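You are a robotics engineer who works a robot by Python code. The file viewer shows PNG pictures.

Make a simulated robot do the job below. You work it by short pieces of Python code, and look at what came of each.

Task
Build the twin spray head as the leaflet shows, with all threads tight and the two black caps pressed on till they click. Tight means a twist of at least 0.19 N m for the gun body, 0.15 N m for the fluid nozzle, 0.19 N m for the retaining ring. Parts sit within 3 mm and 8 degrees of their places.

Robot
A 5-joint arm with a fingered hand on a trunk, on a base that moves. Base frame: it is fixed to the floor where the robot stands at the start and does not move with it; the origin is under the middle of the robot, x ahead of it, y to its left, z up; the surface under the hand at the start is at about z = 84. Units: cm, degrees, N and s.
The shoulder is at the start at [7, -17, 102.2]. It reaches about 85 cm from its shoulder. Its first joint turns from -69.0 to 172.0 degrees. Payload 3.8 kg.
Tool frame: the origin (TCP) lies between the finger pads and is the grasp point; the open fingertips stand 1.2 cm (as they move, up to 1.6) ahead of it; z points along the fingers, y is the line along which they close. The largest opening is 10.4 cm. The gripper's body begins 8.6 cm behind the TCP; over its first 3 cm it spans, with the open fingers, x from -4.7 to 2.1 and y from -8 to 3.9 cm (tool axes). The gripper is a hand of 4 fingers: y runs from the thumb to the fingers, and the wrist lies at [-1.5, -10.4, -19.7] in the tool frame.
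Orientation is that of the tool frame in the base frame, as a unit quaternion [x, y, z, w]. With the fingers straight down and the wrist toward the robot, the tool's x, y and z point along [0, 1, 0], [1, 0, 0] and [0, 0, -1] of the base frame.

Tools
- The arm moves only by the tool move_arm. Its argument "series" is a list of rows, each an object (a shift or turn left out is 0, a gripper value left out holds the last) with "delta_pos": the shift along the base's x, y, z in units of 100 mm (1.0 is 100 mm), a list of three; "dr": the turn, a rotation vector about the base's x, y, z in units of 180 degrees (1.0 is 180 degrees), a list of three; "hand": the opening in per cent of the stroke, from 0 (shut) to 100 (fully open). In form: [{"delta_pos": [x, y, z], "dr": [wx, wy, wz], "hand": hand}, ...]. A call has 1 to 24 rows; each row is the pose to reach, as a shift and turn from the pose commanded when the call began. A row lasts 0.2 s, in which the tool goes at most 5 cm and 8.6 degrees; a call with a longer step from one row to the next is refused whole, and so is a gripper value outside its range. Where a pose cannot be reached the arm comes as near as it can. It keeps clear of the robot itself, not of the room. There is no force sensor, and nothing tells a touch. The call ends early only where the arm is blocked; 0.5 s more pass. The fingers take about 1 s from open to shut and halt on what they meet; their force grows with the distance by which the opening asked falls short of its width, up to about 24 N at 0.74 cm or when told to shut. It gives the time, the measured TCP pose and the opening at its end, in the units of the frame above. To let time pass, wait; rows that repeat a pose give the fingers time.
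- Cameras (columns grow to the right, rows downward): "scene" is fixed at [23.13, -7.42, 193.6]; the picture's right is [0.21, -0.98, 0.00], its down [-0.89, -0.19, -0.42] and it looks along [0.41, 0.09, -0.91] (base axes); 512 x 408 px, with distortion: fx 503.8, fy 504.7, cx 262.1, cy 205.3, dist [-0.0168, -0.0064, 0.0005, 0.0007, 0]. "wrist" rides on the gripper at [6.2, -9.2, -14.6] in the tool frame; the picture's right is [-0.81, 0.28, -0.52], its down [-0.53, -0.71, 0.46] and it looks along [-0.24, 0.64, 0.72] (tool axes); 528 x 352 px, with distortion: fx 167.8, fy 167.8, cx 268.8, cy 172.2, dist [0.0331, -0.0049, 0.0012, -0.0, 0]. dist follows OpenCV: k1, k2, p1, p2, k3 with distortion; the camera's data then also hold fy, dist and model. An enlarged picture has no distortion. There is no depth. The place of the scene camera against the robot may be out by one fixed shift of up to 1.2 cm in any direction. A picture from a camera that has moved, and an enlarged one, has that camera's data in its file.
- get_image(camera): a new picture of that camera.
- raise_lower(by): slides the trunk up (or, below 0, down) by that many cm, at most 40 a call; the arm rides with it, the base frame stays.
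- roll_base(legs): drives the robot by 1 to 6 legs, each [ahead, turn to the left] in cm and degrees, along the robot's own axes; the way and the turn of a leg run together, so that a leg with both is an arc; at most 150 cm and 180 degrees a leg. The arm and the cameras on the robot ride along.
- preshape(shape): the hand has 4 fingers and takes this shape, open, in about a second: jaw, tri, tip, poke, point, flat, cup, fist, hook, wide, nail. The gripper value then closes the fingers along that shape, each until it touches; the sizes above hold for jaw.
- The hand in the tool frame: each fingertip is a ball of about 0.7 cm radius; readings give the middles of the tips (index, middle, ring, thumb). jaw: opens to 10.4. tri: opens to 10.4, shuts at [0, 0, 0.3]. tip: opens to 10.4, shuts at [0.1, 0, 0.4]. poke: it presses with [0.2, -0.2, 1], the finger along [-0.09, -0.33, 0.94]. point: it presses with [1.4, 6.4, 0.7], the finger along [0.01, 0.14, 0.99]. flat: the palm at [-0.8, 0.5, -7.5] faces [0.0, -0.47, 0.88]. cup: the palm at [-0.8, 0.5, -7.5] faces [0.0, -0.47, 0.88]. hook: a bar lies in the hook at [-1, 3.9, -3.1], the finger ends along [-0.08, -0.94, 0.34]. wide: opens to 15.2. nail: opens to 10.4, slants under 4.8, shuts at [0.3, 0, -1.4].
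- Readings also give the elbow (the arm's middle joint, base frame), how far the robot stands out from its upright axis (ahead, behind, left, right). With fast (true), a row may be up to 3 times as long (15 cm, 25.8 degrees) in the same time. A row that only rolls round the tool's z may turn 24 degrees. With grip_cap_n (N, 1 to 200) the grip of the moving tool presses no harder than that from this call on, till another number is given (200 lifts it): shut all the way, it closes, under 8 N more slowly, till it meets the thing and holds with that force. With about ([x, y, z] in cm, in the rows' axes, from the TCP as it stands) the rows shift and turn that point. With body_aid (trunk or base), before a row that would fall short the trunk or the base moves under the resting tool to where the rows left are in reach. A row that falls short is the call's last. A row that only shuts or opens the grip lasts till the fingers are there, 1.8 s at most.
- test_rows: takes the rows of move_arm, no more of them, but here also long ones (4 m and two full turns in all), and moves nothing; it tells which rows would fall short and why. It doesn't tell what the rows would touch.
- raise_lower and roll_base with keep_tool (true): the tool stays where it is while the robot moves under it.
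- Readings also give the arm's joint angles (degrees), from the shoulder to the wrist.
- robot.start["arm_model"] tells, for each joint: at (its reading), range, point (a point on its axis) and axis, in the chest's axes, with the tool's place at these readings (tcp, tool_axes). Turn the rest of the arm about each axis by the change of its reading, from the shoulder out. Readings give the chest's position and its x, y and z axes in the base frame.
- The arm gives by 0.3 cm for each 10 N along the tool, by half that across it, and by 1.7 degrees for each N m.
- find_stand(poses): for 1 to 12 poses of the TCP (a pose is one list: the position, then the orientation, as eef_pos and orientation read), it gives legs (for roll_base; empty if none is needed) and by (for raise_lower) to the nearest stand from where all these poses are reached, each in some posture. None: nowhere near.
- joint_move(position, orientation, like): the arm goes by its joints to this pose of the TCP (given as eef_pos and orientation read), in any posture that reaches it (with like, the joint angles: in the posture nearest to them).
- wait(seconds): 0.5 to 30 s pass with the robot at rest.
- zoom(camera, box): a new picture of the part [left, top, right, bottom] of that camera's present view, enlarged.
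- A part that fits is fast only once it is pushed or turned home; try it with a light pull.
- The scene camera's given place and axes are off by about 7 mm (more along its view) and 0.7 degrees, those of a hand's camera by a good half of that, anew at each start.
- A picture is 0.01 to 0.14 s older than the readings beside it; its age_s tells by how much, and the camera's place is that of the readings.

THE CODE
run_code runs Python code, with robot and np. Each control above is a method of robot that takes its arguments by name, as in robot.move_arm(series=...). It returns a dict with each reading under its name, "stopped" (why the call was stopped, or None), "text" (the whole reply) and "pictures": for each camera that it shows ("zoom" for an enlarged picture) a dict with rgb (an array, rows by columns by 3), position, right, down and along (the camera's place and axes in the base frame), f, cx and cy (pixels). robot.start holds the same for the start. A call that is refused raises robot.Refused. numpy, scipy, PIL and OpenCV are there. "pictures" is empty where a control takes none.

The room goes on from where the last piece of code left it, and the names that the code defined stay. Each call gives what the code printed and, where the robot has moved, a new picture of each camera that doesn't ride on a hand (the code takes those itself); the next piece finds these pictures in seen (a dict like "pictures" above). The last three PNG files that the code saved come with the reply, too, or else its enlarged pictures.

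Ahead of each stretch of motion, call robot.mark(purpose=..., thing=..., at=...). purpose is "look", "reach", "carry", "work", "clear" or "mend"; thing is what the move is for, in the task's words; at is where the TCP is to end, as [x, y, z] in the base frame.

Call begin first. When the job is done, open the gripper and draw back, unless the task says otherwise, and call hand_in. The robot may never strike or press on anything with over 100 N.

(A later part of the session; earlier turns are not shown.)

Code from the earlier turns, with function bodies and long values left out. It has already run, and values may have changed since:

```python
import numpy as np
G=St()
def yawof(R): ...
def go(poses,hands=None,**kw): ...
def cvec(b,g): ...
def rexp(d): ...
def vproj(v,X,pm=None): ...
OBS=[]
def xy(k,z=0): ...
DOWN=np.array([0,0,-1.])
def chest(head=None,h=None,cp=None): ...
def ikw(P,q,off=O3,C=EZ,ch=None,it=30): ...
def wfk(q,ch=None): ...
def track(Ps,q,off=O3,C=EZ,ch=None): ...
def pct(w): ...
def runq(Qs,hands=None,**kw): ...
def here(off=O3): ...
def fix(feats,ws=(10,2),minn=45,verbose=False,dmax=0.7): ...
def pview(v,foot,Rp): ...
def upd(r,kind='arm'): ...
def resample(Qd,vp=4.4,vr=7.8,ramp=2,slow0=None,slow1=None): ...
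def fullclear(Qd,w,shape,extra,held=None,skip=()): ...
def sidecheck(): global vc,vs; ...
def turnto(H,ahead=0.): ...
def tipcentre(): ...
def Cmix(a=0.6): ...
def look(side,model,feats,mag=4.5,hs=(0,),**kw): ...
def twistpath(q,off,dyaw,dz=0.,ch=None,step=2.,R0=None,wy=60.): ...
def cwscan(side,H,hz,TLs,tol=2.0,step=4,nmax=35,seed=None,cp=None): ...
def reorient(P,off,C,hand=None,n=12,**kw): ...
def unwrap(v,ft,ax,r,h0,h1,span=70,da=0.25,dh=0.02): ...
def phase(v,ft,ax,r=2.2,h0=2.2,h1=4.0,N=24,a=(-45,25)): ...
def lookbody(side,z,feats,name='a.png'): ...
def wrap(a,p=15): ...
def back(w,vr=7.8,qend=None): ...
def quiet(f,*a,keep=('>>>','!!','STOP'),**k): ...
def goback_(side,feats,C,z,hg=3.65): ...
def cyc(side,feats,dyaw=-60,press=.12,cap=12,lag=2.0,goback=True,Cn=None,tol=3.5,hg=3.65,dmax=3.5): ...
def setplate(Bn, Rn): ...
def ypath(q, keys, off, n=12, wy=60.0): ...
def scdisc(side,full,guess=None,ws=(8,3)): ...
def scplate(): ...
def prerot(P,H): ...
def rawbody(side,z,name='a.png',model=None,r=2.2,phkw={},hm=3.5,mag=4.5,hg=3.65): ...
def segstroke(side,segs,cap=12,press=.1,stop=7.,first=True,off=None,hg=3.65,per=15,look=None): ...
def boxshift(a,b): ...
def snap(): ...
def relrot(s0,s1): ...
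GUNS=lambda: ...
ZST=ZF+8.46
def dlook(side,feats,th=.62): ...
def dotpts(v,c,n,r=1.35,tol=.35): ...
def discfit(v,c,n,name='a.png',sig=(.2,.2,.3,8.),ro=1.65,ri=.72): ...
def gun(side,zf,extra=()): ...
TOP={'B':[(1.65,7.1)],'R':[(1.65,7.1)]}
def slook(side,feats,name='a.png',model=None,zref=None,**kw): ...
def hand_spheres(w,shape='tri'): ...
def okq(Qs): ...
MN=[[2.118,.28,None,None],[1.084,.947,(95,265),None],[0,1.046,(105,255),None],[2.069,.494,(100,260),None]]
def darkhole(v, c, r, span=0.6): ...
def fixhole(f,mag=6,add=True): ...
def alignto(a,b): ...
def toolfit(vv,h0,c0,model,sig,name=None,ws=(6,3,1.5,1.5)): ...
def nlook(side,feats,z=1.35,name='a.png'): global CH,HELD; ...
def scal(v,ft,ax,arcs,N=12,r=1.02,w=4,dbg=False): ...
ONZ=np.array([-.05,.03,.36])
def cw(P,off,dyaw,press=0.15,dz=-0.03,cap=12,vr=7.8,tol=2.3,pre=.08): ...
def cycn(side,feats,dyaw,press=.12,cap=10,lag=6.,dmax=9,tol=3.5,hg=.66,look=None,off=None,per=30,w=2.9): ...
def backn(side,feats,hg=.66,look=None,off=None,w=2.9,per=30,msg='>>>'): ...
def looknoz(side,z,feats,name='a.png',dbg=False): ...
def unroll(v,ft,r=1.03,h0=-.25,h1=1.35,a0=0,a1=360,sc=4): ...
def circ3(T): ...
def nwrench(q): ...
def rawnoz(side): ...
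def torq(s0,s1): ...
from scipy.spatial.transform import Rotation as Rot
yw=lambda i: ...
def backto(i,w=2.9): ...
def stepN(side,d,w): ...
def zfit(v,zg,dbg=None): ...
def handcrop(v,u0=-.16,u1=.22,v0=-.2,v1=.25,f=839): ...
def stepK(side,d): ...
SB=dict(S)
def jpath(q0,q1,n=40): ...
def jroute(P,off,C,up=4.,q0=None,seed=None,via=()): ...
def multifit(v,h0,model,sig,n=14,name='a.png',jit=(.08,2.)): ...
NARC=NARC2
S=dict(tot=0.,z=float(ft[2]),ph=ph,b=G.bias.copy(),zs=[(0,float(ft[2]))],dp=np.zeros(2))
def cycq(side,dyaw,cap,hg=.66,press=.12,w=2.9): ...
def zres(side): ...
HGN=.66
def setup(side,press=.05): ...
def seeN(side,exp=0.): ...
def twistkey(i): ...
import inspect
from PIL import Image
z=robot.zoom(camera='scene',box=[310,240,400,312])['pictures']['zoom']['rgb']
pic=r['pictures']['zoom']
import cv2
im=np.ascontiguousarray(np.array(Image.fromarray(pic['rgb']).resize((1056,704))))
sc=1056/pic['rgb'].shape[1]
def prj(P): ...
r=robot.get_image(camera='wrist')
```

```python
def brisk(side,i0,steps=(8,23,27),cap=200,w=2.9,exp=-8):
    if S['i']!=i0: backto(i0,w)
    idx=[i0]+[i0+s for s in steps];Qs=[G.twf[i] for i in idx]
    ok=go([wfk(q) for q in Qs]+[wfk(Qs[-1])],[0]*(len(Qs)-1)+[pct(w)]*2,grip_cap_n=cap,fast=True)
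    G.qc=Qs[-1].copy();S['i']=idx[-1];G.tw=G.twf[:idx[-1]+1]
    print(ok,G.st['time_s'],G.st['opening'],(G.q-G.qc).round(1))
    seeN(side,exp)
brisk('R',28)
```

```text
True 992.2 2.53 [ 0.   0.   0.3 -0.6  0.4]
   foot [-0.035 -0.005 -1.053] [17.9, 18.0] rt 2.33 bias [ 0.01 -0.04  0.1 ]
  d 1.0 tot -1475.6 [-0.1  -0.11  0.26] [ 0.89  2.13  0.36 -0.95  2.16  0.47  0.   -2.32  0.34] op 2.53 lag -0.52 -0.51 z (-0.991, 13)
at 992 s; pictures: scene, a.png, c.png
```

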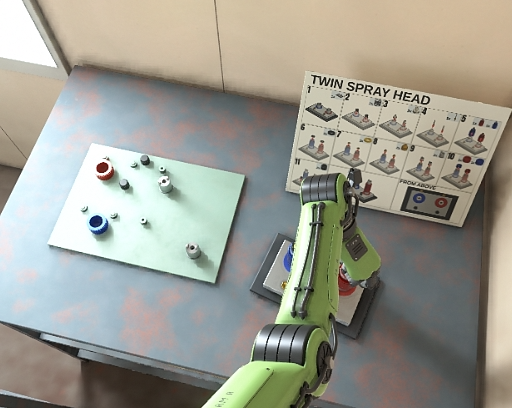

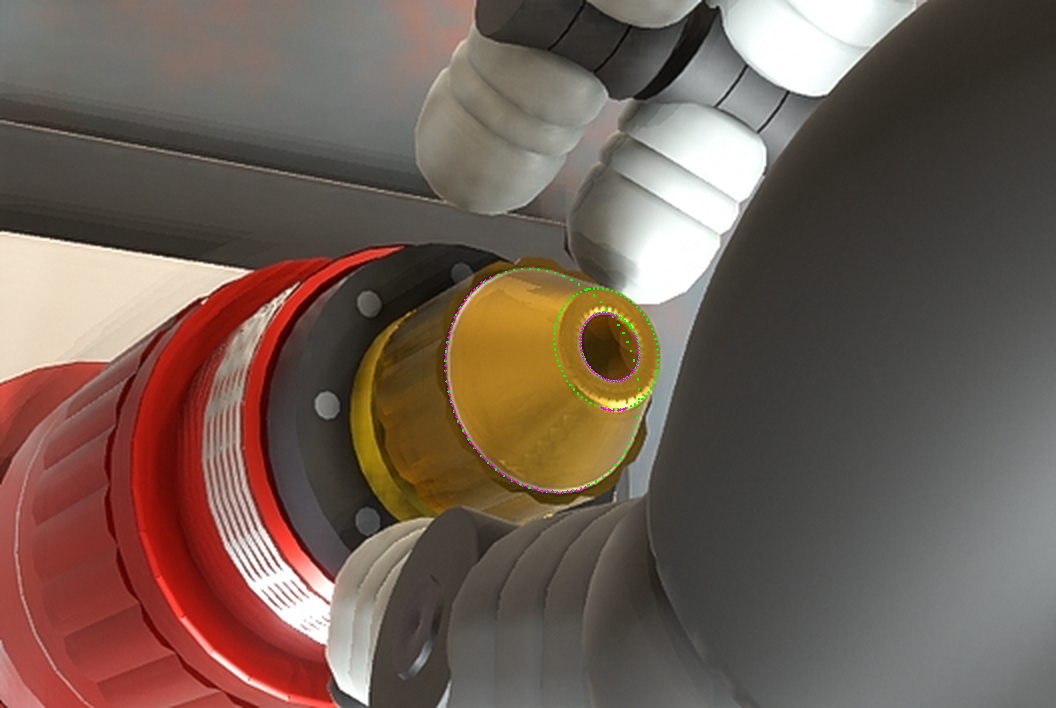

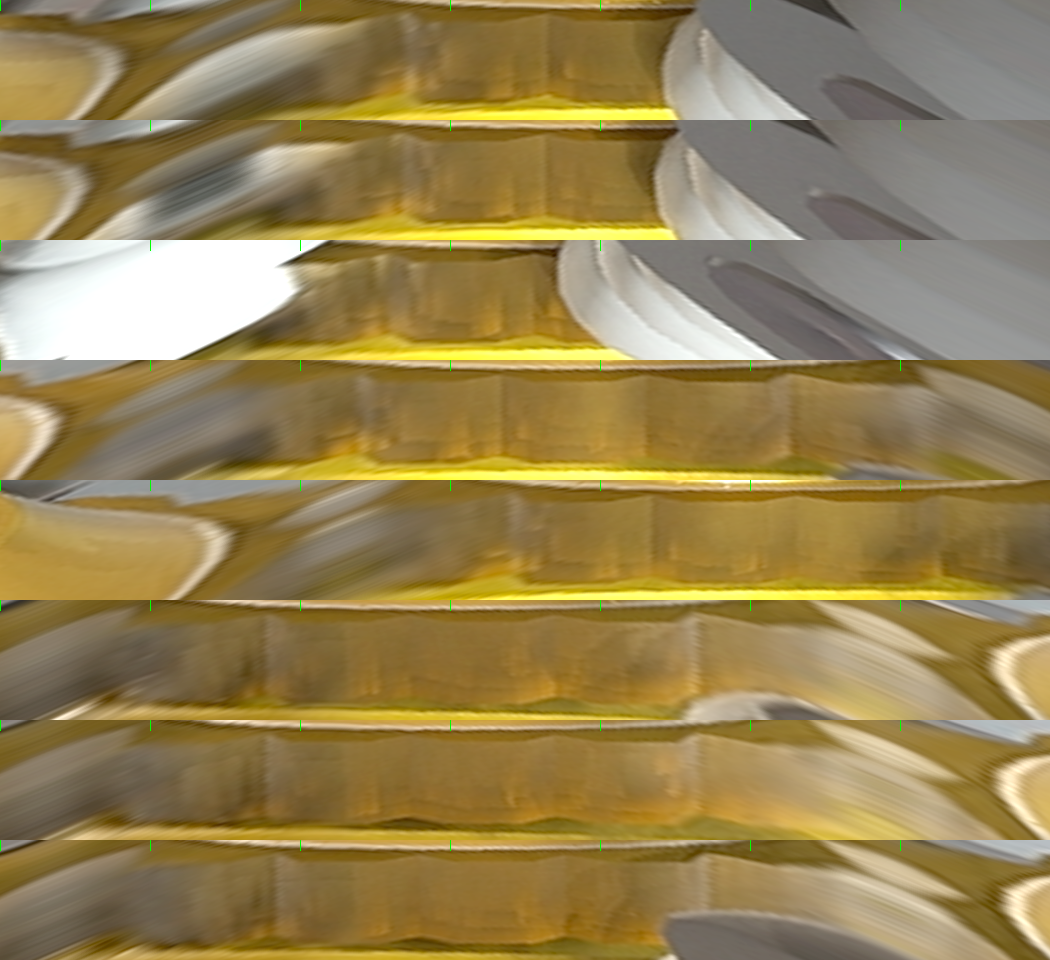

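```python
V=[o['v'] for o in OBS if o['f']=='discR']
print(len(V),V[-1].keys())
seenk=set();rows=[]
for v in V:
    if v['key'] in seenk: continue
    seenk.add(v['key']);rows.append(v)
print(len(rows))
for v in rows[-32:]:
    L=G.log[v['key']-1]
    R_=Rot.from_quat(L['orientation']).as_matrix()
    try:
        x,r=zfit3('R',v,ZST-.985)
        print(v['key'],L['time_s'],'yaw %.0f'%yawof(R_),'op',L['opening'],'z %.4f'%x[5],'tot~%.0f'%((x[5]+.585)*3600),np.round(x[:5],3),np.round(np.std(r),2) if np.size(r)>1 else r)
    except Exception as e: print(v['key'],'err',e)
print(S['zs'][-8:])
```

```text
122 dict_keys(['position', 'right', 'down', 'along', 'f', 'cx', 'cy', 'age_s', 'rgb', 'cam', 'key', 'M', 'sm'])
122
343 898.5 yaw -71 op 3.04 z -0.8917 tot~-1104 [-0.032 -0.044 -0.07   0.112 -0.194] 0.2
344 902.4 yaw -148 op 0.97 z -0.7950 tot~-756 [-0.04  -0.004 -0.07   0.017 -0.135] 0.09
345 906.2 yaw -71 op 2.74 z -0.7959 tot~-759 [-0.003 -0.039 -0.07   0.102  0.017] 0.05
346 909.5 yaw -147 op 1.18 z -0.8118 tot~-817 [-0.051  0.012 -0.07  -0.078 -0.169] 0.09
347 913.3 yaw -71 op 2.97 z -0.8095 tot~-808 [-0.02  -0.032 -0.07   0.082 -0.062] 0.02
348 917.2 yaw -147 op 1.53 z -0.8334 tot~-894 [-0.041  0.005 -0.07  -0.048 -0.137] 0.07
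349 920.9 yaw -71 op 3.05 z -0.8323 tot~-890 [-0.021 -0.027 -0.07   0.062 -0.087] 0.05
350 924.8 yaw -147 op 1.45 z -0.8522 tot~-962 [-0.047  0.022 -0.07  -0.116 -0.137] 0.07
351 928.6 yaw -71 op 2.86 z -0.8494 tot~-952 [-0.017 -0.032 -0.07   0.06  -0.07 ] 0.04
352 932.3 yaw -148 op 1.04 z -0.8759 tot~-1047 [-0.043  0.005 -0.07  -0.035 -0.138] 0.05
353 936.0 yaw -71 op 2.71 z -0.8698 tot~-1025 [-0.015 -0.043 -0.07   0.155 -0.048] 0.05
354 939.3 yaw -147 op 1.2 z -0.8939 tot~-1112 [-0.043 -0.015 -0.07   0.073 -0.144] 0.07
355 943.2 yaw -71 op 2.71 z -0.8906 tot~-1100 [-0.006 -0.026 -0.07   0.016  0.008] 0.04
356 946.6 yaw -148 op 1.31 z -0.9124 tot~-1179 [-0.045  0.005 -0.07  -0.015 -0.111] 0.07
357 950.5 yaw -71 op 2.93 z -0.9118 tot~-1176 [-0.021 -0.029 -0.07   0.079 -0.078] 0.06
358 954.0 yaw -147 op 1.24 z -0.9306 tot~-1244 [-0.042  0.017 -0.07  -0.112 -0.124] 0.07
359 958.0 yaw -71 op 2.94 z -0.9283 tot~-1236 [-0.022 -0.029 -0.07   0.098 -0.102] 0.05
360 961.9 yaw -148 op 1.34 z -0.9531 tot~-1325 [-0.024 -0.    -0.07   0.015  0.007] 0.09
361 965.6 yaw -71 op 2.96 z -0.9534 tot~-1326 [-0.015 -0.036 -0.07   0.104 -0.114] 0.05
362 968.9 yaw -129 op 1.37 z -0.9666 tot~-1374 [-0.052 -0.005 -0.07  -0.033 -0.151] 0.07
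363 972.4 yaw -71 op 3.07 z -0.9713 tot~-1391 [-0.002 -0.034 -0.07   0.097  0.016] 0.07
364 975.1 yaw -142 op 0.7 z -0.9875 tot~-1449 [-0.025  0.002 -0.07  -0.025  0.006] 0.02
365 976.9 yaw -139 op 3.06 z -0.9958 tot~-1479 [-0.048 -0.005 -0.07  -0.005 -0.187] 0.07
366 979.7 yaw -90 op 3.06 z -0.9884 tot~-1452 [-0.029 -0.031 -0.07   0.083 -0.157] 0.08
367 981.2 yaw -90 op 1.44 z -0.9911 tot~-1462 [-0.031 -0.033 -0.07   0.099 -0.175] 0.08
368 981.9 yaw -96 op 1.31 z -1.0024 tot~-1503 [-0.028 -0.022 -0.07   0.08  -0.126] 0.12
369 982.6 yaw -102 op 1.14 z -0.9955 tot~-1478 [-0.033 -0.034 -0.07   0.095 -0.132] 0.1
370 983.9 yaw -102 op 2.77 z -0.9946 tot~-1475 [-0.029 -0.008 -0.07  -0.017 -0.096] 0.09
371 985.8 yaw -71 op 2.63 z -0.9892 tot~-1455 [-0.027 -0.021 -0.07   0.038 -0.113] 0.03
372 987.9 yaw -129 op 1.68 z -0.9988 tot~-1490 [-0.031 -0.019 -0.07   0.074 -0.1  ] 0.08
373 988.7 yaw -129 op 2.94 z -0.9925 tot~-1467 [-0.025 -0.004 -0.07  -0.037 -0.061] 0.04
375 992.2 yaw -126 op 2.53 z -0.9912 tot~-1462 [-0.033 -0.005 -0.07  -0.027 -0.113] 0.07
[(np.float64(-887.3), 97.32304008126643), (np.float64(-957.9), 97.30727943154018), (np.float64(-1030.8), 97.30771160256545), (np.float64(-1103.1), 97.25773573420985), (np.float64(-1173.8999999999999), 97.24634119401867), (np.float64(-1244.6), 97.22815315120404), (np.float64(-1317.3), 97.21280982727163), (np.float64(-1372.2), 97.18251874262613)]
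at 992 s; pictures: none, as the robot has not moved
```

```python
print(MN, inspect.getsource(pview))
def nozmap(v,side='R',a0=40,a1=280,sc=4):
    x,r=zfit3(side,v,ZST-.985)
    base=xy(side,0.);R=rexp([x[3],x[4],0]);o=base+[0,0,96.5]+x[:3]-R@[0,0,96.5]
    v2=pview(v,o,R);zf=ZST+x[5]
    prof=np.array([(.28,2.118),(.47,2.118),(.947,1.084),(1.0,1.05),(1.0,0.)]);L=np.r_[0,np.cumsum(np.linalg.norm(np.diff(prof,axis=0),axis=1))]
    s=np.linspace(0,L[-1],150);rr=np.interp(s,L,prof[:,0]);hh=np.interp(s,L,prof[:,1]);a=np.radians(np.arange(a0,a1,1/sc))
    X=np.stack([rr[:,None]*np.cos(a)[None],rr[:,None]*np.sin(a)[None],zf+hh[:,None]+0*a[None]],-1)
    U=vproj(v2,X.reshape(-1,3)).reshape(len(s),len(a),2).astype(np.float32)
    return cv2.remap(np.asarray(v['rgb']).astype(np.float32),U[...,0],U[...,1],cv2.INTER_CUBIC)
VK={v['key']:v for v in rows}
ims=[]
for k in (359,361,363,365,366,370,371,373,375):
    m=nozmap(VK[k],a0=0,a1=300,sc=3.5).mean(2);hp=m-cv2.GaussianBlur(m,(0,0),6);hp=cv2.GaussianBlur(hp,(0,0),1)
    im=np.clip(128+hp*14,0,255).astype('uint8');cv2.putText(im,str(k),(5,20),0,.6,255,2);ims.append(im)
Image.fromarray(np.vstack(ims)).save('a.png')
```

```text
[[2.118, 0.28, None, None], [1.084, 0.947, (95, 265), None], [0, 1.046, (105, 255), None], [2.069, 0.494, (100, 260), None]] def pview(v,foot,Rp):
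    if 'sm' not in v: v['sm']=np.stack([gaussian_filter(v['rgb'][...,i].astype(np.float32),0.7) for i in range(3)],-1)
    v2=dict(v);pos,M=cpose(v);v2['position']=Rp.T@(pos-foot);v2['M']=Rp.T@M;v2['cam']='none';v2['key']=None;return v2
at 992 s; pictures: a.png
```

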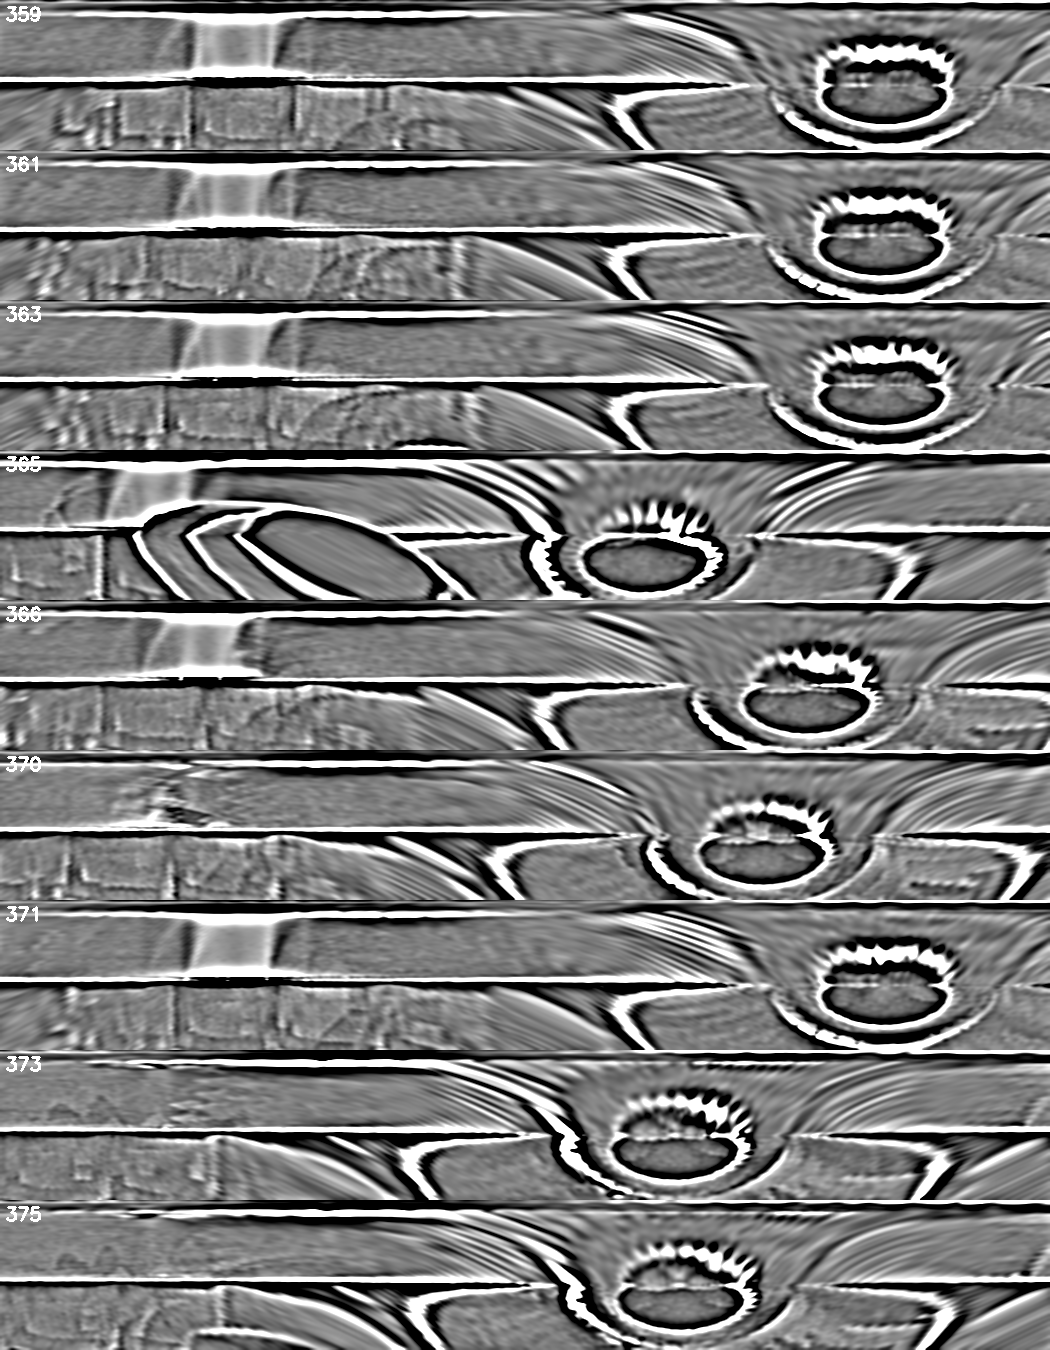

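```python
def topmap(v,side='R',sc=3):
    x,r=zfit3(side,v,ZST-.985)
    base=xy(side,0.);R=rexp([x[3],x[4],0]);o=base+[0,0,96.5]+x[:3]-R@[0,0,96.5]
    v2=pview(v,o,R);zf=ZST+x[5]
    rr=np.linspace(.2,.56,60);hh=np.interp(rr,[.2,.44,.494,.56],[2.118,2.118,2.069,1.93]);a=np.radians(np.arange(0,360,1/sc))
    X=np.stack([rr[:,None]*np.cos(a)[None],rr[:,None]*np.sin(a)[None],zf+hh[:,None]+0*a[None]],-1)
    U=vproj(v2,X.reshape(-1,3)).reshape(len(rr),len(a),2).astype(np.float32)
    return cv2.remap(np.asarray(v['rgb']).astype(np.float32),U[...,0],U[...,1],cv2.INTER_CUBIC)
ims=[];TM={}
for k in (355,357,359,361,363,365,366,370,371,373,375):
    m=topmap(VK[k]);TM[k]=m;im=np.ascontiguousarray(np.clip(m,0,255).astype('uint8'));im=cv2.resize(im,(1080,90));cv2.putText(im,str(k),(5,20),0,.6,(255,255,255),2);ims.append(im)
    g=m.mean(2);g=g-cv2.GaussianBlur(g,(0,0),sigmaX=15,sigmaY=.1);F=np.fft.rfft(g,axis=1);P=(abs(F)**2).sum(0);top=np.argsort(-P[20:80])[:4]+20;print(k,top,(P[top]/P[20:80].mean()).round(1))
Image.fromarray(np.vstack(ims)).save('a.png')
```

```text
355 [32 31 30 29] [7.  6.5 5.8 3.5]
357 [31 32 30 29] [9.  8.3 5.9 3.6]
359 [31 30 32 29] [7.  6.8 6.4 2.9]
361 [32 31 30 29] [8.1 7.9 7.9 3.3]
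363 [31 30 32 29] [8.2 7.7 6.8 5.1]
365 [31 32 33 30] [14.1 11.3  4.9  4.2]
366 [32 31 30 33] [10.6  9.3  5.   3.5]
370 [31 32 30 29] [9.2 7.9 6.  3.3]
371 [31 30 32 28] [5.9 5.3 5.1 3.6]
373 [31 32 30 33] [11.6 10.8  5.5  4.5]
375 [31 32 30 33] [12.4 11.5  6.2  4. ]
at 992 s; pictures: a.png
```

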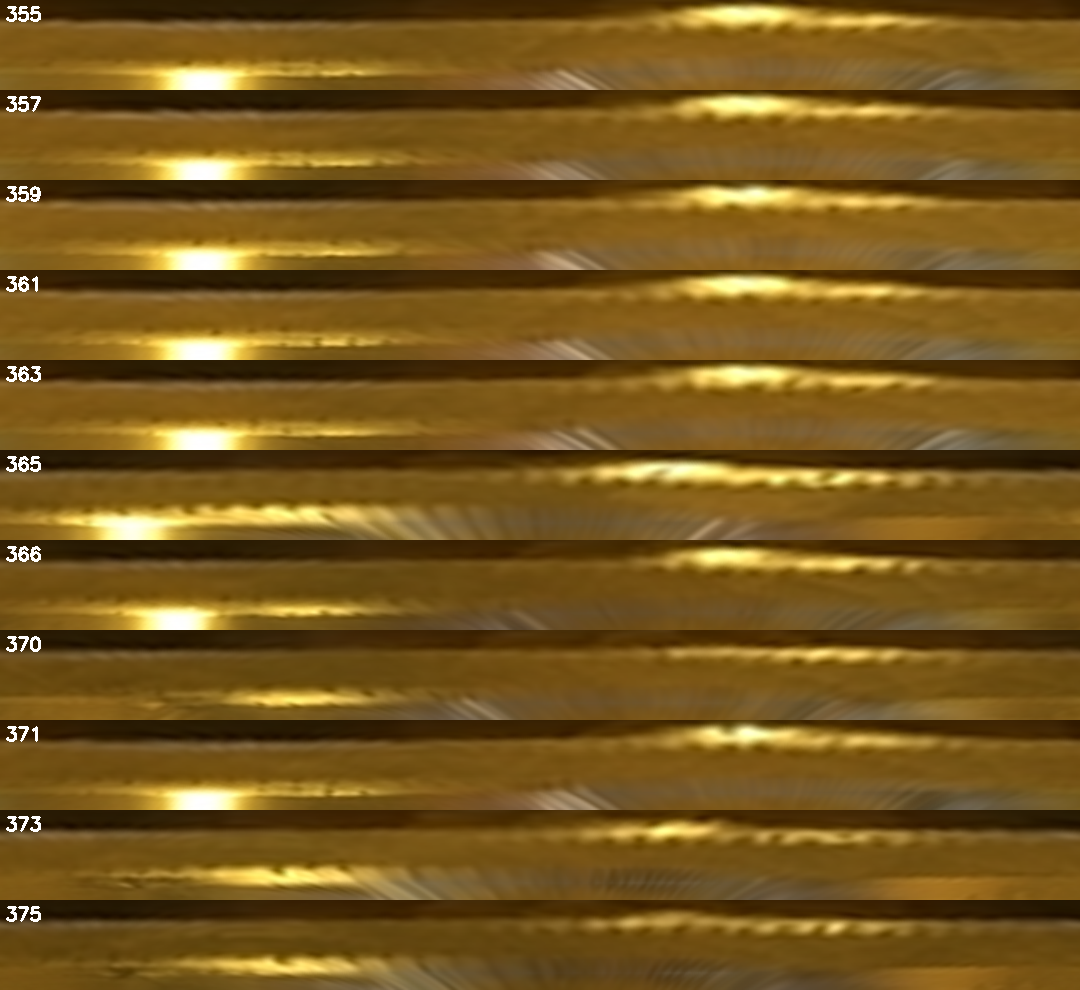

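```python
TOT={349:-887.3,351:-957.9,353:-1030.8,355:-1103.1,357:-1173.8,359:-1244.6,361:-1317.3,363:-1372.2,365:-1450,366:-1450,370:-1459.4,371:-1459.4,373:-1476.6,375:-1475.6}
def beadph(m,rows_,a0,a1):
    g=m.mean(2)[rows_[0]:rows_[1]];g=g-cv2.GaussianBlur(g,(0,0),sigmaX=20,sigmaY=.1);a=np.arange(g.shape[1])/3
    w=np.where((a>a0)&(a<a1),np.sin(np.pi*(a-a0)/(a1-a0))**2,0)
    c=(g*w*np.exp(-1j*32*np.radians(a))).sum(1)/w.sum();return c
for k,t in TOT.items():
    if k not in TM: TM[k]=topmap(VK[k])
    c=beadph(TM[k],(0,60),255,320);j=np.argmax(abs(c[8:26]))+8
    ph=-np.degrees(np.angle(c[j-1:j+2].sum()))/32
    c2=beadph(TM[k],(0,60),75,135);j2=np.argmax(abs(c2[36:52]))+36;ph2=-np.degrees(np.angle(c2[j2-1:j2+2].sum()))/32
    print(k,t,'inner j',j,'amp %.1f'%abs(c[j]),'ph-tot %.1f'%wrap(ph-t,11.25),'| outer j',j2,'amp %.1f'%abs(c2[j2]),'ph-tot %.1f'%wrap(ph2-t,11.25))
```

```text
349 -887.3 inner j 15 amp 8.3 ph-tot -0.4 | outer j 49 amp 9.2 ph-tot -0.6
351 -957.9 inner j 16 amp 8.0 ph-tot -1.6 | outer j 49 amp 8.0 ph-tot -1.5
353 -1030.8 inner j 16 amp 12.7 ph-tot -0.7 | outer j 48 amp 10.7 ph-tot -0.6
355 -1103.1 inner j 18 amp 8.1 ph-tot -1.5 | outer j 49 amp 6.2 ph-tot -1.0
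357 -1173.8 inner j 18 amp 7.3 ph-tot -1.1 | outer j 49 amp 4.8 ph-tot -1.1
359 -1244.6 inner j 18 amp 8.6 ph-tot -1.3 | outer j 50 amp 5.0 ph-tot -1.1
361 -1317.3 inner j 17 amp 8.4 ph-tot -0.7 | outer j 49 amp 11.2 ph-tot -0.2
363 -1372.2 inner j 17 amp 10.8 ph-tot -0.8 | outer j 50 amp 3.9 ph-tot -1.2
365 -1450 inner j 18 amp 19.3 ph-tot -1.3 | outer j 38 amp 12.5 ph-tot 0.5
366 -1450 inner j 17 amp 14.4 ph-tot -1.0 | outer j 48 amp 10.7 ph-tot 0.1
370 -1459.4 inner j 19 amp 10.6 ph-tot -0.9 | outer j 40 amp 6.6 ph-tot -0.1
371 -1459.4 inner j 14 amp 7.8 ph-tot 0.4 | outer j 48 amp 8.8 ph-tot -0.5
373 -1476.6 inner j 18 amp 10.3 ph-tot -2.4 | outer j 39 amp 16.4 ph-tot -0.5
375 -1475.6 inner j 18 amp 15.0 ph-tot -0.5 | outer j 40 amp 12.9 ph-tot 0.8
at 992 s; pictures: none, as the robot has not moved
```

```python
TOP['R']=list(TOP['B']);SR=dict(S)
G.bias=np.array([.1,.08,.2])
CB=cvec(2.2,3);PB=xy('B',SB['z']+HGN)
P1=here(ONZ)+[0,0,3.6];P2=prerot(PB+[0,0,4.1],28)
print(P1,P2,yawof(G.cmd[1]))
Qd=ypath(G.qc,[(P1,-100,S['C']),(P2,-54-(28-G.head),CB)],ONZ)
print(Qd[-1].round(1),yawof(wfk(Qd[-1])[1]),(wfk(Qd[-1])[1].T@DOWN).round(3),CB.round(3))
print(fullclear(Qd,2.9,'tri',GUNS()))
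Qs=resample(Qd,ramp=1);print(len(Qs),okq(Qs)['text'])
chB=chest(28);qB,e=ikw(PB-SB['b'],Qd[-1],ONZ,CB,chB);print(qB.round(1),e,yawof(wfk(qB,chB)[1]))
```

```text
[ 57.998 -17.338 101.385] [ 56.404 -15.407 101.89 ] -125.61220065771501
[  3.4  36.9  92.8 -93.8  79.4] -62.832161041418445 [0.067 0.004 0.998] [0.052 0.038 0.998]
{'gunR': (0.27, 0.04)}
10 every row is in reach
fingertips at the last pose, as now bent (base frame): [[58.1, -16.8, 101.7], [56.5, -17.7, 101.8], [54.2, -15.7, 107.9], [55.3, -13.2, 101.9]]
[  2.6  34.8  86.6 -86.   79.3] 1.2592355836762613e-08 -52.85040618033401
at 992 s; pictures: scene
```

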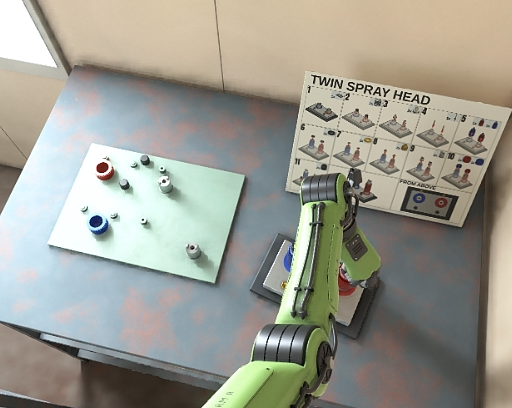

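```python
qe,e=ikw(P2-G.bias,Qd[-1],ONZ,CB);ye=yawof(wfk(qe)[1]);print(qe.round(1),ye)
Qd=ypath(G.qc,[(P1,-100,S['C']),(P2,ye,CB)],ONZ);print(Qd[-1].round(1),fullclear(Qd,2.9,'tri',GUNS()))
Qs=resample(Qd,ramp=1)
robot.mark(purpose='reach',thing='fluid nozzle',at=[float(x) for x in PB+[0,0,.35]])
runq(Qs,[pct(2.9)]*len(Qs));turnto(28)
fix(['discB','discR'],verbose=True);print(G.bias,here(ONZ)-PB)
```

```text
[   8.5   35.2   87.7 -101.2   89.3] -77.88112750941934
[   8.5   35.2   87.7 -101.2   89.2] {'gunR': (0.27, 0.04)}
base [  1.18   16.62  148.349] 27.85 t 995.8 q-qc [ 0.44 -0.12  0.18 -0.83 -0.04]
  discB [-0.   -0.12] -0.0 65 0.25 ok
  discR [ 0.   -0.12] 0.002 55 0.19 ok
fix [('discB', 0.3), ('discR', 0.2)] no []
bias [-0.078  0.185  0.279] rot [ 0.08  0.25 -0.36] q-qc [ 0.44 -0.12  0.18 -0.83 -0.04] vc [-0.    0.09 -0.01]
[-0.078  0.185  0.279] [-0.085 -0.094  4.181]
at 996 s; pictures: scene, 2232_zoom.png, 2233_zoom.png
```

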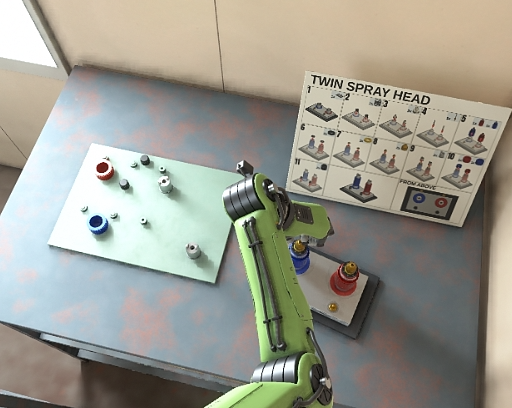

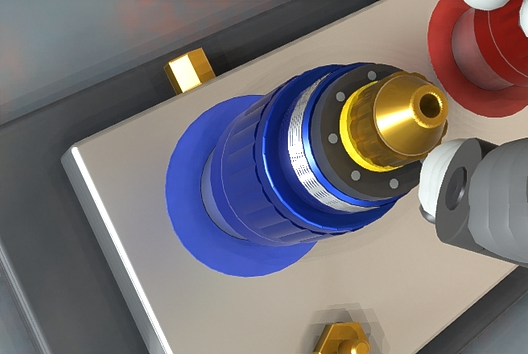

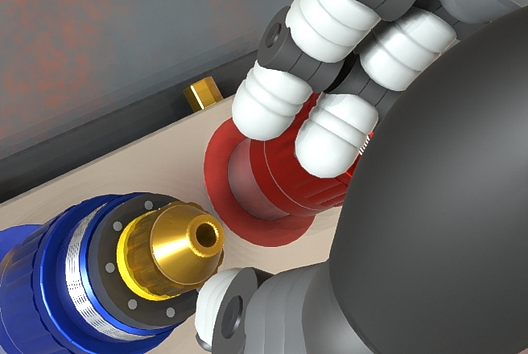

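```python
S.clear();S.update(SB);S['z']=ZST-1.02;S['C']=CB;S['b']=np.array([.15,.12,.2])
setup('B');print(len(G.twf),G.twres.max().round(1),yawof(wfk(G.twf[0])[1]),G.twf[-1].round(0))
P0=G.cmd[0]+G.cmd[1]@ONZ;pe,Re=wfk(G.twf[0]);Pe=pe+Re@ONZ
Qd=np.r_[[G.qc],track([P0+(Pe-P0)*s for s in np.linspace(0,1,16)[1:]],G.qc,ONZ,CB)];print(Qd[-1]-G.twf[0],fullclear(Qd,2.9,'tri',GUNS()))
Qs=resample(Qd,vp=2,ramp=1);runq(Qs,[pct(2.9)]*len(Qs));G.tw=G.twf[:1]
seeN('B',0)
```

```text
81 2.8 -52.066060203014175 [  34.   28.   41. -109.  136.]
[-0.  0.  0.  0. -0.] {'gunB': (0.18, 0.94)}
   foot [-0.003 -0.039 -1.009] [0.5, 29.3] rt 2.33 bias [-0.15  0.28  0.38]
  d 0.1 tot -1399.0 [0.07 0.38 0.45] [ 0.89  2.13  0.36 -0.95  2.16  0.47  0.   -2.32  0.34] op 2.71 lag -0.06 -0.09 z (-0.967, 25)
at 997 s; pictures: scene, a.png, c.png
```

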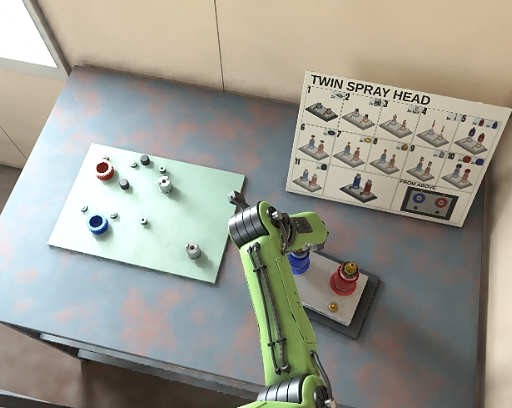

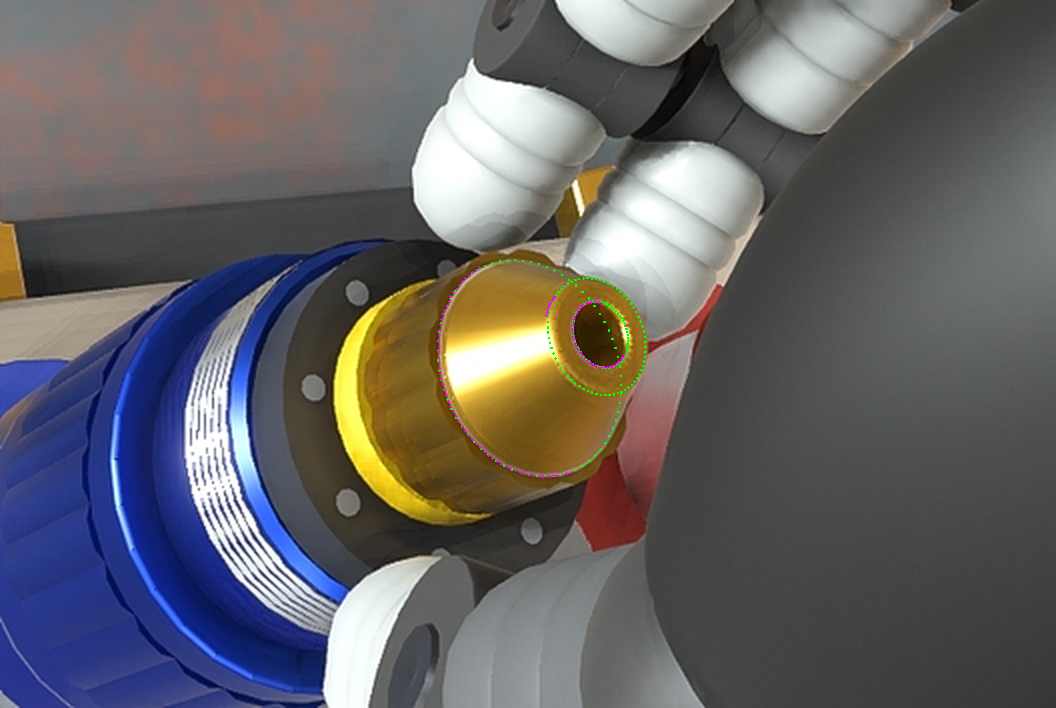

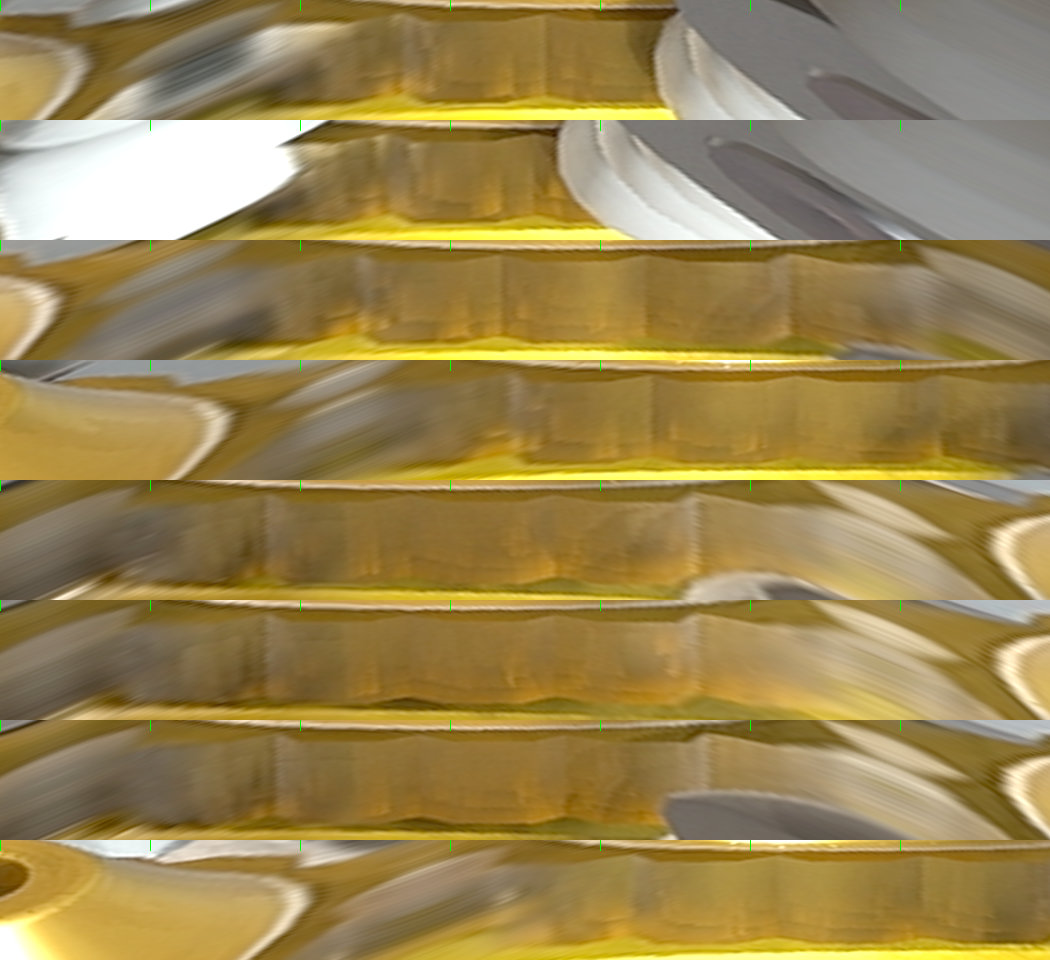

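```python
def vern(side):
    v=[o['v'] for o in OBS if o['f']=='disc'+side and o['v']['key']==len(G.log)][0];m=topmap(v,side);out=[]
    for a0 in range(0,360,30):
        m2=np.roll(m,-a0*3,axis=1);c=beadph(m2,(0,60),0,65)*np.exp(-1j*32*np.radians(a0))
        for lo,hi in((10,24),(36,52)):
            j=np.argmax(abs(c[lo:hi]))+lo
            if abs(c[j])>4: out.append((a0,j,round(abs(c[j]),1),round(wrap(-np.degrees(np.angle(c[j-1:j+2].sum()))/32-S['tot'],11.25),1)))
    print('vernier',out)
vern('B')
S['b']=np.array([.02,.2,.3]);setup('B')
robot.mark(purpose='work',thing='fluid nozzle',at=list(map(float,G.p)))
idx=(0,0,8,24,40,56,70,74,74);Qs=[G.twf[i] for i in idx]
ok=go([wfk(q) for q in Qs],[pct(2.9)]+[0]*6+[pct(2.9)]*2,grip_cap_n=20,fast=True)
G.qc=Qs[-1].copy();S['i']=idx[-1];G.tw=G.twf[:idx[-1]+1]
print(ok,G.st['time_s'],G.st['opening'],G.st['fingertips'],(G.q-G.qc).round(1))
seeN('B',-65);vern('B')
```

```text
vernier [(60, np.int64(41), np.float64(5.7), np.float64(-5.0)), (180, np.int64(18), np.float64(5.6), np.float64(2.9)), (180, np.int64(51), np.float64(4.5), np.float64(4.8)), (210, np.int64(18), np.float64(9.9), np.float64(3.5)), (240, np.int64(18), np.float64(10.8), np.float64(4.4)), (270, np.int64(15), np.float64(7.2), np.float64(-5.1))]
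True 1000.4 3.09 [[0.86, 2.31, 0.36], [-0.95, 2.16, 0.47], [-2.51, -0.69, -5.65], [-0.03, -2.4, 0.38]] [ 0.5 -0.2 -0.1 -0.7  0.2]
   foot [-0.049  0.005 -1.025] [19.2, 13.8] rt 2.41 bias [-0.08  0.39  0.22]
  d -75.7 tot -1474.7 [0.09 0.14 0.2 ] [ 0.86  2.31  0.36 -0.95  2.16  0.47 -0.03 -2.4   0.38] op 3.09 lag -0.38 -0.49 z (-0.986, 32)
vernier [(30, np.int64(42), np.float64(4.9), np.float64(1.7)), (60, np.int64(40), np.float64(17.6), np.float64(2.1)), (90, np.int64(40), np.float64(8.8), np.float64(2.8)), (150, np.int64(18), np.float64(6.2), np.float64(-0.3)), (180, np.int64(17), np.float64(8.7), np.float64(0.0)), (210, np.int64(19), np.float64(8.8), np.float64(0.1)), (240, np.int64(20), np.float64(12.6), np.float64(2.0)), (270, np.int64(21), np.float64(5.2), np.float64(2.7))]
at 1000 s; pictures: scene, a.png, c.png
```

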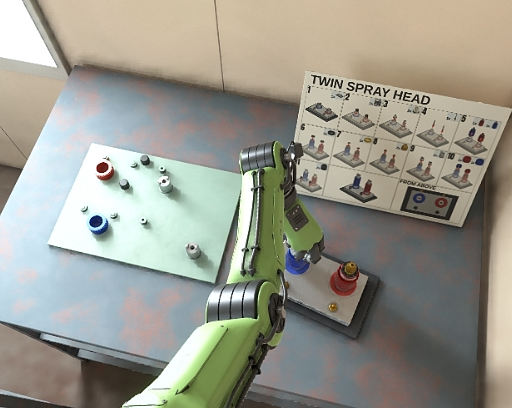

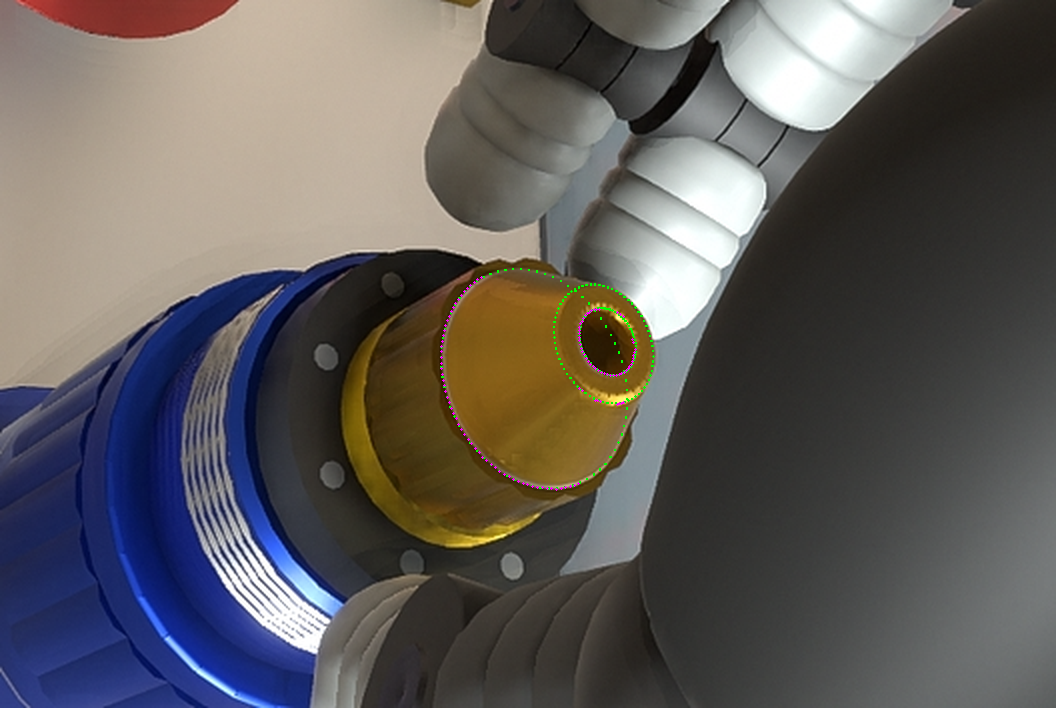

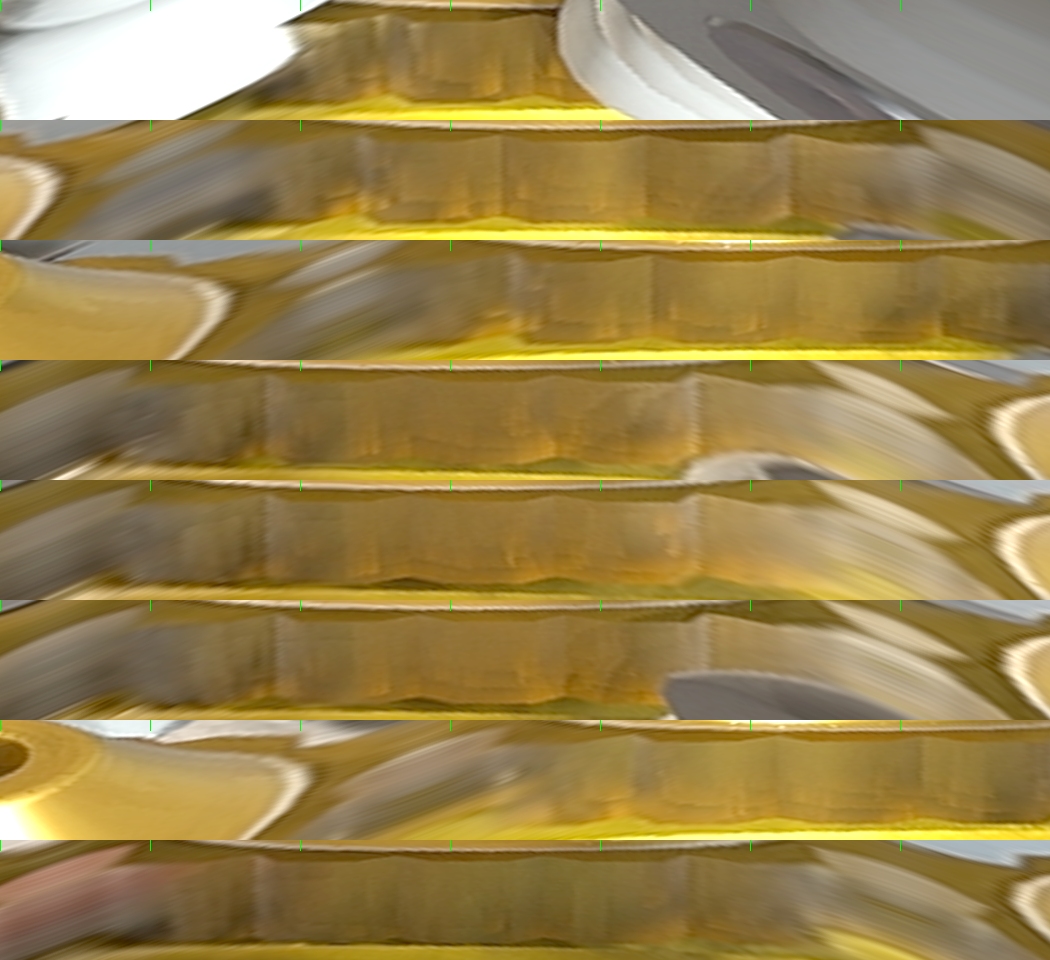

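```python
VB=[];seenk=set()
for o in OBS:
    if o['f']=='discB' and o['v']['key'] not in seenk: seenk.add(o['v']['key']);VB.append(o['v'])
print([(round(float(a)),round(b-ZST,3)) for a,b in S['zs']][-12:])
def facet(v,side,zg):
    x,r=zfit3(side,v,zg)
    base=xy(side,0.);R=rexp([x[3],x[4],0]);o=base+[0,0,96.5]+x[:3]-R@[0,0,96.5]
    v2=pview(v,o,R);zf=ZST+x[5];sc=3
    rr=np.linspace(.2,.56,60);hh=np.interp(rr,[.2,.44,.494,.56],[2.118,2.118,2.069,1.93]);a=np.radians(np.arange(0,360,1/sc))
    X=np.stack([rr[:,None]*np.cos(a)[None],rr[:,None]*np.sin(a)[None],zf+hh[:,None]+0*a[None]],-1)
    U=vproj(v2,X.reshape(-1,3)).reshape(len(rr),len(a),2).astype(np.float32)
    m=cv2.remap(np.asarray(v['rgb']).astype(np.float32),U[...,0],U[...,1],cv2.INTER_CUBIC)
    c=beadph(m,(0,60),215,310);j=np.argmax(abs(c[10:24]))+10;c2=beadph(m,(0,60),60,135);j2=np.argmax(abs(c2[36:52]))+36
    ft=o+R@[0,0,zf];ph=scal(v,ft,R[:,2],NARC,w=2.5)
    return x[5],-np.degrees(np.angle(c[j-1:j+2].sum()))/32,abs(c[j]),-np.degrees(np.angle(c2[j2-1:j2+2].sum()))/32,abs(c2[j2]),ph
for v in VB:
    L=G.log[v['key']-1]
    if not(560<L['time_s']<790 or L['time_s']>993) or np.linalg.norm(np.array(L['eef_pos'])-xy('B',98.3))>1.5 or L['opening']<2: continue
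    try:
        z,f1,a1,f2,a2,ph=facet(v,'B',ZST-.93)
        print(v['key'],L['time_s'],'yaw %.0f'%yawof(Rot.from_quat(L['orientation']).as_matrix()),'tot~%.0f'%((z+.585)*3600),'facet %.1f (%.0f) %.1f (%.0f)'%(f1,a1,f2,a2),'rib',ph,'| f-rib %.1f %.1f'%(wrap(f1-ph[0],11.25),wrap(f2-ph[0],11.25)))
    except Exception as e: print(v['key'],e)
```

```text
[(-560, -0.716), (-633, -0.785), (-704, -0.775), (-777, -0.803), (-852, -0.86), (-923, -0.872), (-996, -0.874), (-1066, -0.893), (-1140, -0.957), (-1215, -0.962), (-1286, -0.969), (-1360, -1.022)]
215 566.3 yaw -43 tot~-1356 facet 5.3 (2) -2.1 (9) rib (1.3, 1.0) | f-rib 4.0 -3.4
239 611.1 yaw -43 tot~-935 facet -2.4 (0) 0.2 (1) rib (24.3, 1.0) | f-rib -4.2 -1.6
240 612.3 yaw -55 tot~-915 facet -1.5 (0) 1.4 (1) rib (0.1, 1.0) | f-rib -1.6 1.3
242 619.3 yaw -56 tot~-1014 facet 0.4 (0) -2.4 (1) rib (7.9, 1.0) | f-rib 3.7 0.9
244 626.8 yaw -55 tot~-1095 facet -2.0 (0) -5.2 (1) rib (0.0, nan) | f-rib -2.0 -5.2
246 635.3 yaw -55 tot~-772 facet -2.9 (1) -1.6 (2) rib (22.7, 1.0) | f-rib -3.1 -1.8
248 642.6 yaw -55 tot~-750 facet 0.7 (3) 4.5 (1) rib (13.1, 1.0) | f-rib -1.2 2.7
250 650.0 yaw -54 tot~-580 facet 5.0 (7) -2.3 (5) rib (29.9, 1.0) | f-rib -2.4 1.5
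252 657.0 yaw -55 tot~-800 facet -5.6 (4) 4.7 (4) rib (18.9, 1.0) | f-rib -2.0 -2.9
254 664.4 yaw -55 tot~-634 facet 0.5 (8) 2.9 (3) rib (9.8, 1.0) | f-rib 1.9 4.4
256 672.7 yaw -55 tot~-967 facet -3.5 (2) -1.4 (5) rib (25.3, 1.0) | f-rib 4.9 -4.2
258 681.0 yaw -54 tot~-633 facet 0.3 (9) 2.5 (4) rib (14.9, 1.0) | f-rib -3.4 -1.2
260 688.1 yaw -54 tot~-699 facet -2.5 (12) -0.8 (4) rib (4.1, 1.0) | f-rib 4.6 -4.9
262 696.1 yaw -54 tot~-761 facet 2.8 (12) 4.8 (5) rib (20.8, 0.99) | f-rib 4.5 -4.8
264 703.9 yaw -54 tot~-857 facet -4.0 (14) -1.9 (5) rib (6.9, 1.0) | f-rib 0.4 2.4
266 711.5 yaw -54 tot~-932 facet 3.6 (9) -5.5 (5) rib (25.7, 1.0) | f-rib 0.4 2.6
268 719.6 yaw -54 tot~-1001 facet -2.4 (11) -0.6 (5) rib (12.4, 0.99) | f-rib -3.5 -1.8
270 727.5 yaw -54 tot~-1065 facet -4.5 (11) -2.4 (4) rib (2.2, 1.0) | f-rib 4.5 -4.6
272 735.5 yaw -54 tot~-1159 facet -0.3 (10) 0.3 (4) rib (18.1, 0.99) | f-rib 4.1 4.7
274 743.5 yaw -54 tot~-1235 facet 4.7 (12) -4.2 (4) rib (4.4, 1.0) | f-rib 0.3 2.6
276 751.4 yaw -54 tot~-1291 facet -0.3 (10) 1.3 (3) rib (21.5, 0.99) | f-rib 0.7 2.3
278 759.4 yaw -54 tot~-1377 facet 5.0 (14) -4.2 (4) rib (8.0, 1.0) | f-rib -3.0 -0.9
284 767.3 yaw -120 tot~-1407 facet -0.7 (9) 1.1 (15) rib (28.0, 1.0) | f-rib 5.0 -4.4
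285 770.2 yaw -54 tot~-1395 facet -1.2 (14) 0.9 (5) rib (28.3, 0.99) | f-rib 4.2 -4.9
288 774.3 yaw -80 tot~-1418 facet 4.6 (18) -5.2 (8) rib (22.8, 1.0) | f-rib 4.3 -5.5
291 778.4 yaw -92 tot~-1427 facet -4.4 (22) -3.1 (8) rib (13.7, 0.99) | f-rib 4.4 -5.5
292 780.0 yaw -66 tot~-1448 facet -5.0 (14) -3.1 (8) rib (12.9, 1.0) | f-rib 4.6 -4.8
295 783.7 yaw -74 tot~-1425 facet 0.2 (13) 1.8 (8) rib (17.4, 1.0) | f-rib 5.3 -4.4
297 787.4 yaw -53 tot~-1408 facet 1.9 (11) 2.6 (3) rib (19.9, 1.0) | f-rib 4.5 5.2
378 997.4 yaw -52 tot~-1375 facet 0.1 (10) 2.3 (5) rib (29.1, 1.0) | f-rib 4.7 -4.3
379 1000.4 yaw -126 tot~-1443 facet 0.5 (10) 1.3 (16) rib (13.2, 0.97) | f-rib -1.5 -0.7
at 1000 s; pictures: none, as the robot has not moved
```

```python
S['tot']+=30;print(S['tot'])
def vchk(side):
    v=[o['v'] for o in OBS if o['f']=='disc'+side and o['v']['key']==len(G.log)][0]
    z,f1,a1,f2,a2,ph=facet(v,side,ZST-.99);print('tot',round(S['tot'],1),'z~%.0f'%((z+.585)*3600),'f-tot %.1f (%.0f) %.1f (%.0f)'%(wrap(f1-S['tot'],11.25),a1,wrap(f2-S['tot'],11.25),a2),ph)
vchk('B')
S['b']=np.array([-.03,.28,.22]);setup('B');S['i']=74
brisk('B',8,steps=(8,24,40,50,54),cap=20,exp=-20);vchk('B')
```

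```text
-1444.7000000000003
tot -1444.7 z~-1443 f-tot 5.2 (10) -5.3 (16) (13.2, 0.97)
Traceback (most recent call last):
  File "code286", line 7, in <module>
    brisk('B',8,steps=(8,24,40,50,54),cap=20,exp=-20);vchk('B')
    ~~~~~^^^^^^^^^^^^^^^^^^^^^^^^^^^^^^^^^^^^^^^^^^^^
  File "code273", line 2, in brisk
    if S['i']!=i0: backto(i0,w)
                   ~~~~~~^^^^^^
  File "code225", line 4, in backto
    runq([G.twf[int(round(i0+(i-i0)*(j+1)/n))] for j in range(n)],[pct(w)]*n);S['i']=i;S['y']=yawof(G.R);S['slip']=0.;G.tw=G.twf[:i+1]
          ~~~~~^^^^^^^^^^^^^^^^^^^^^^^^^^^^^^^
IndexError: index 68 is out of bounds for axis 0 with size 28
at 1000 s; pictures: none, as the robot has not moved
```

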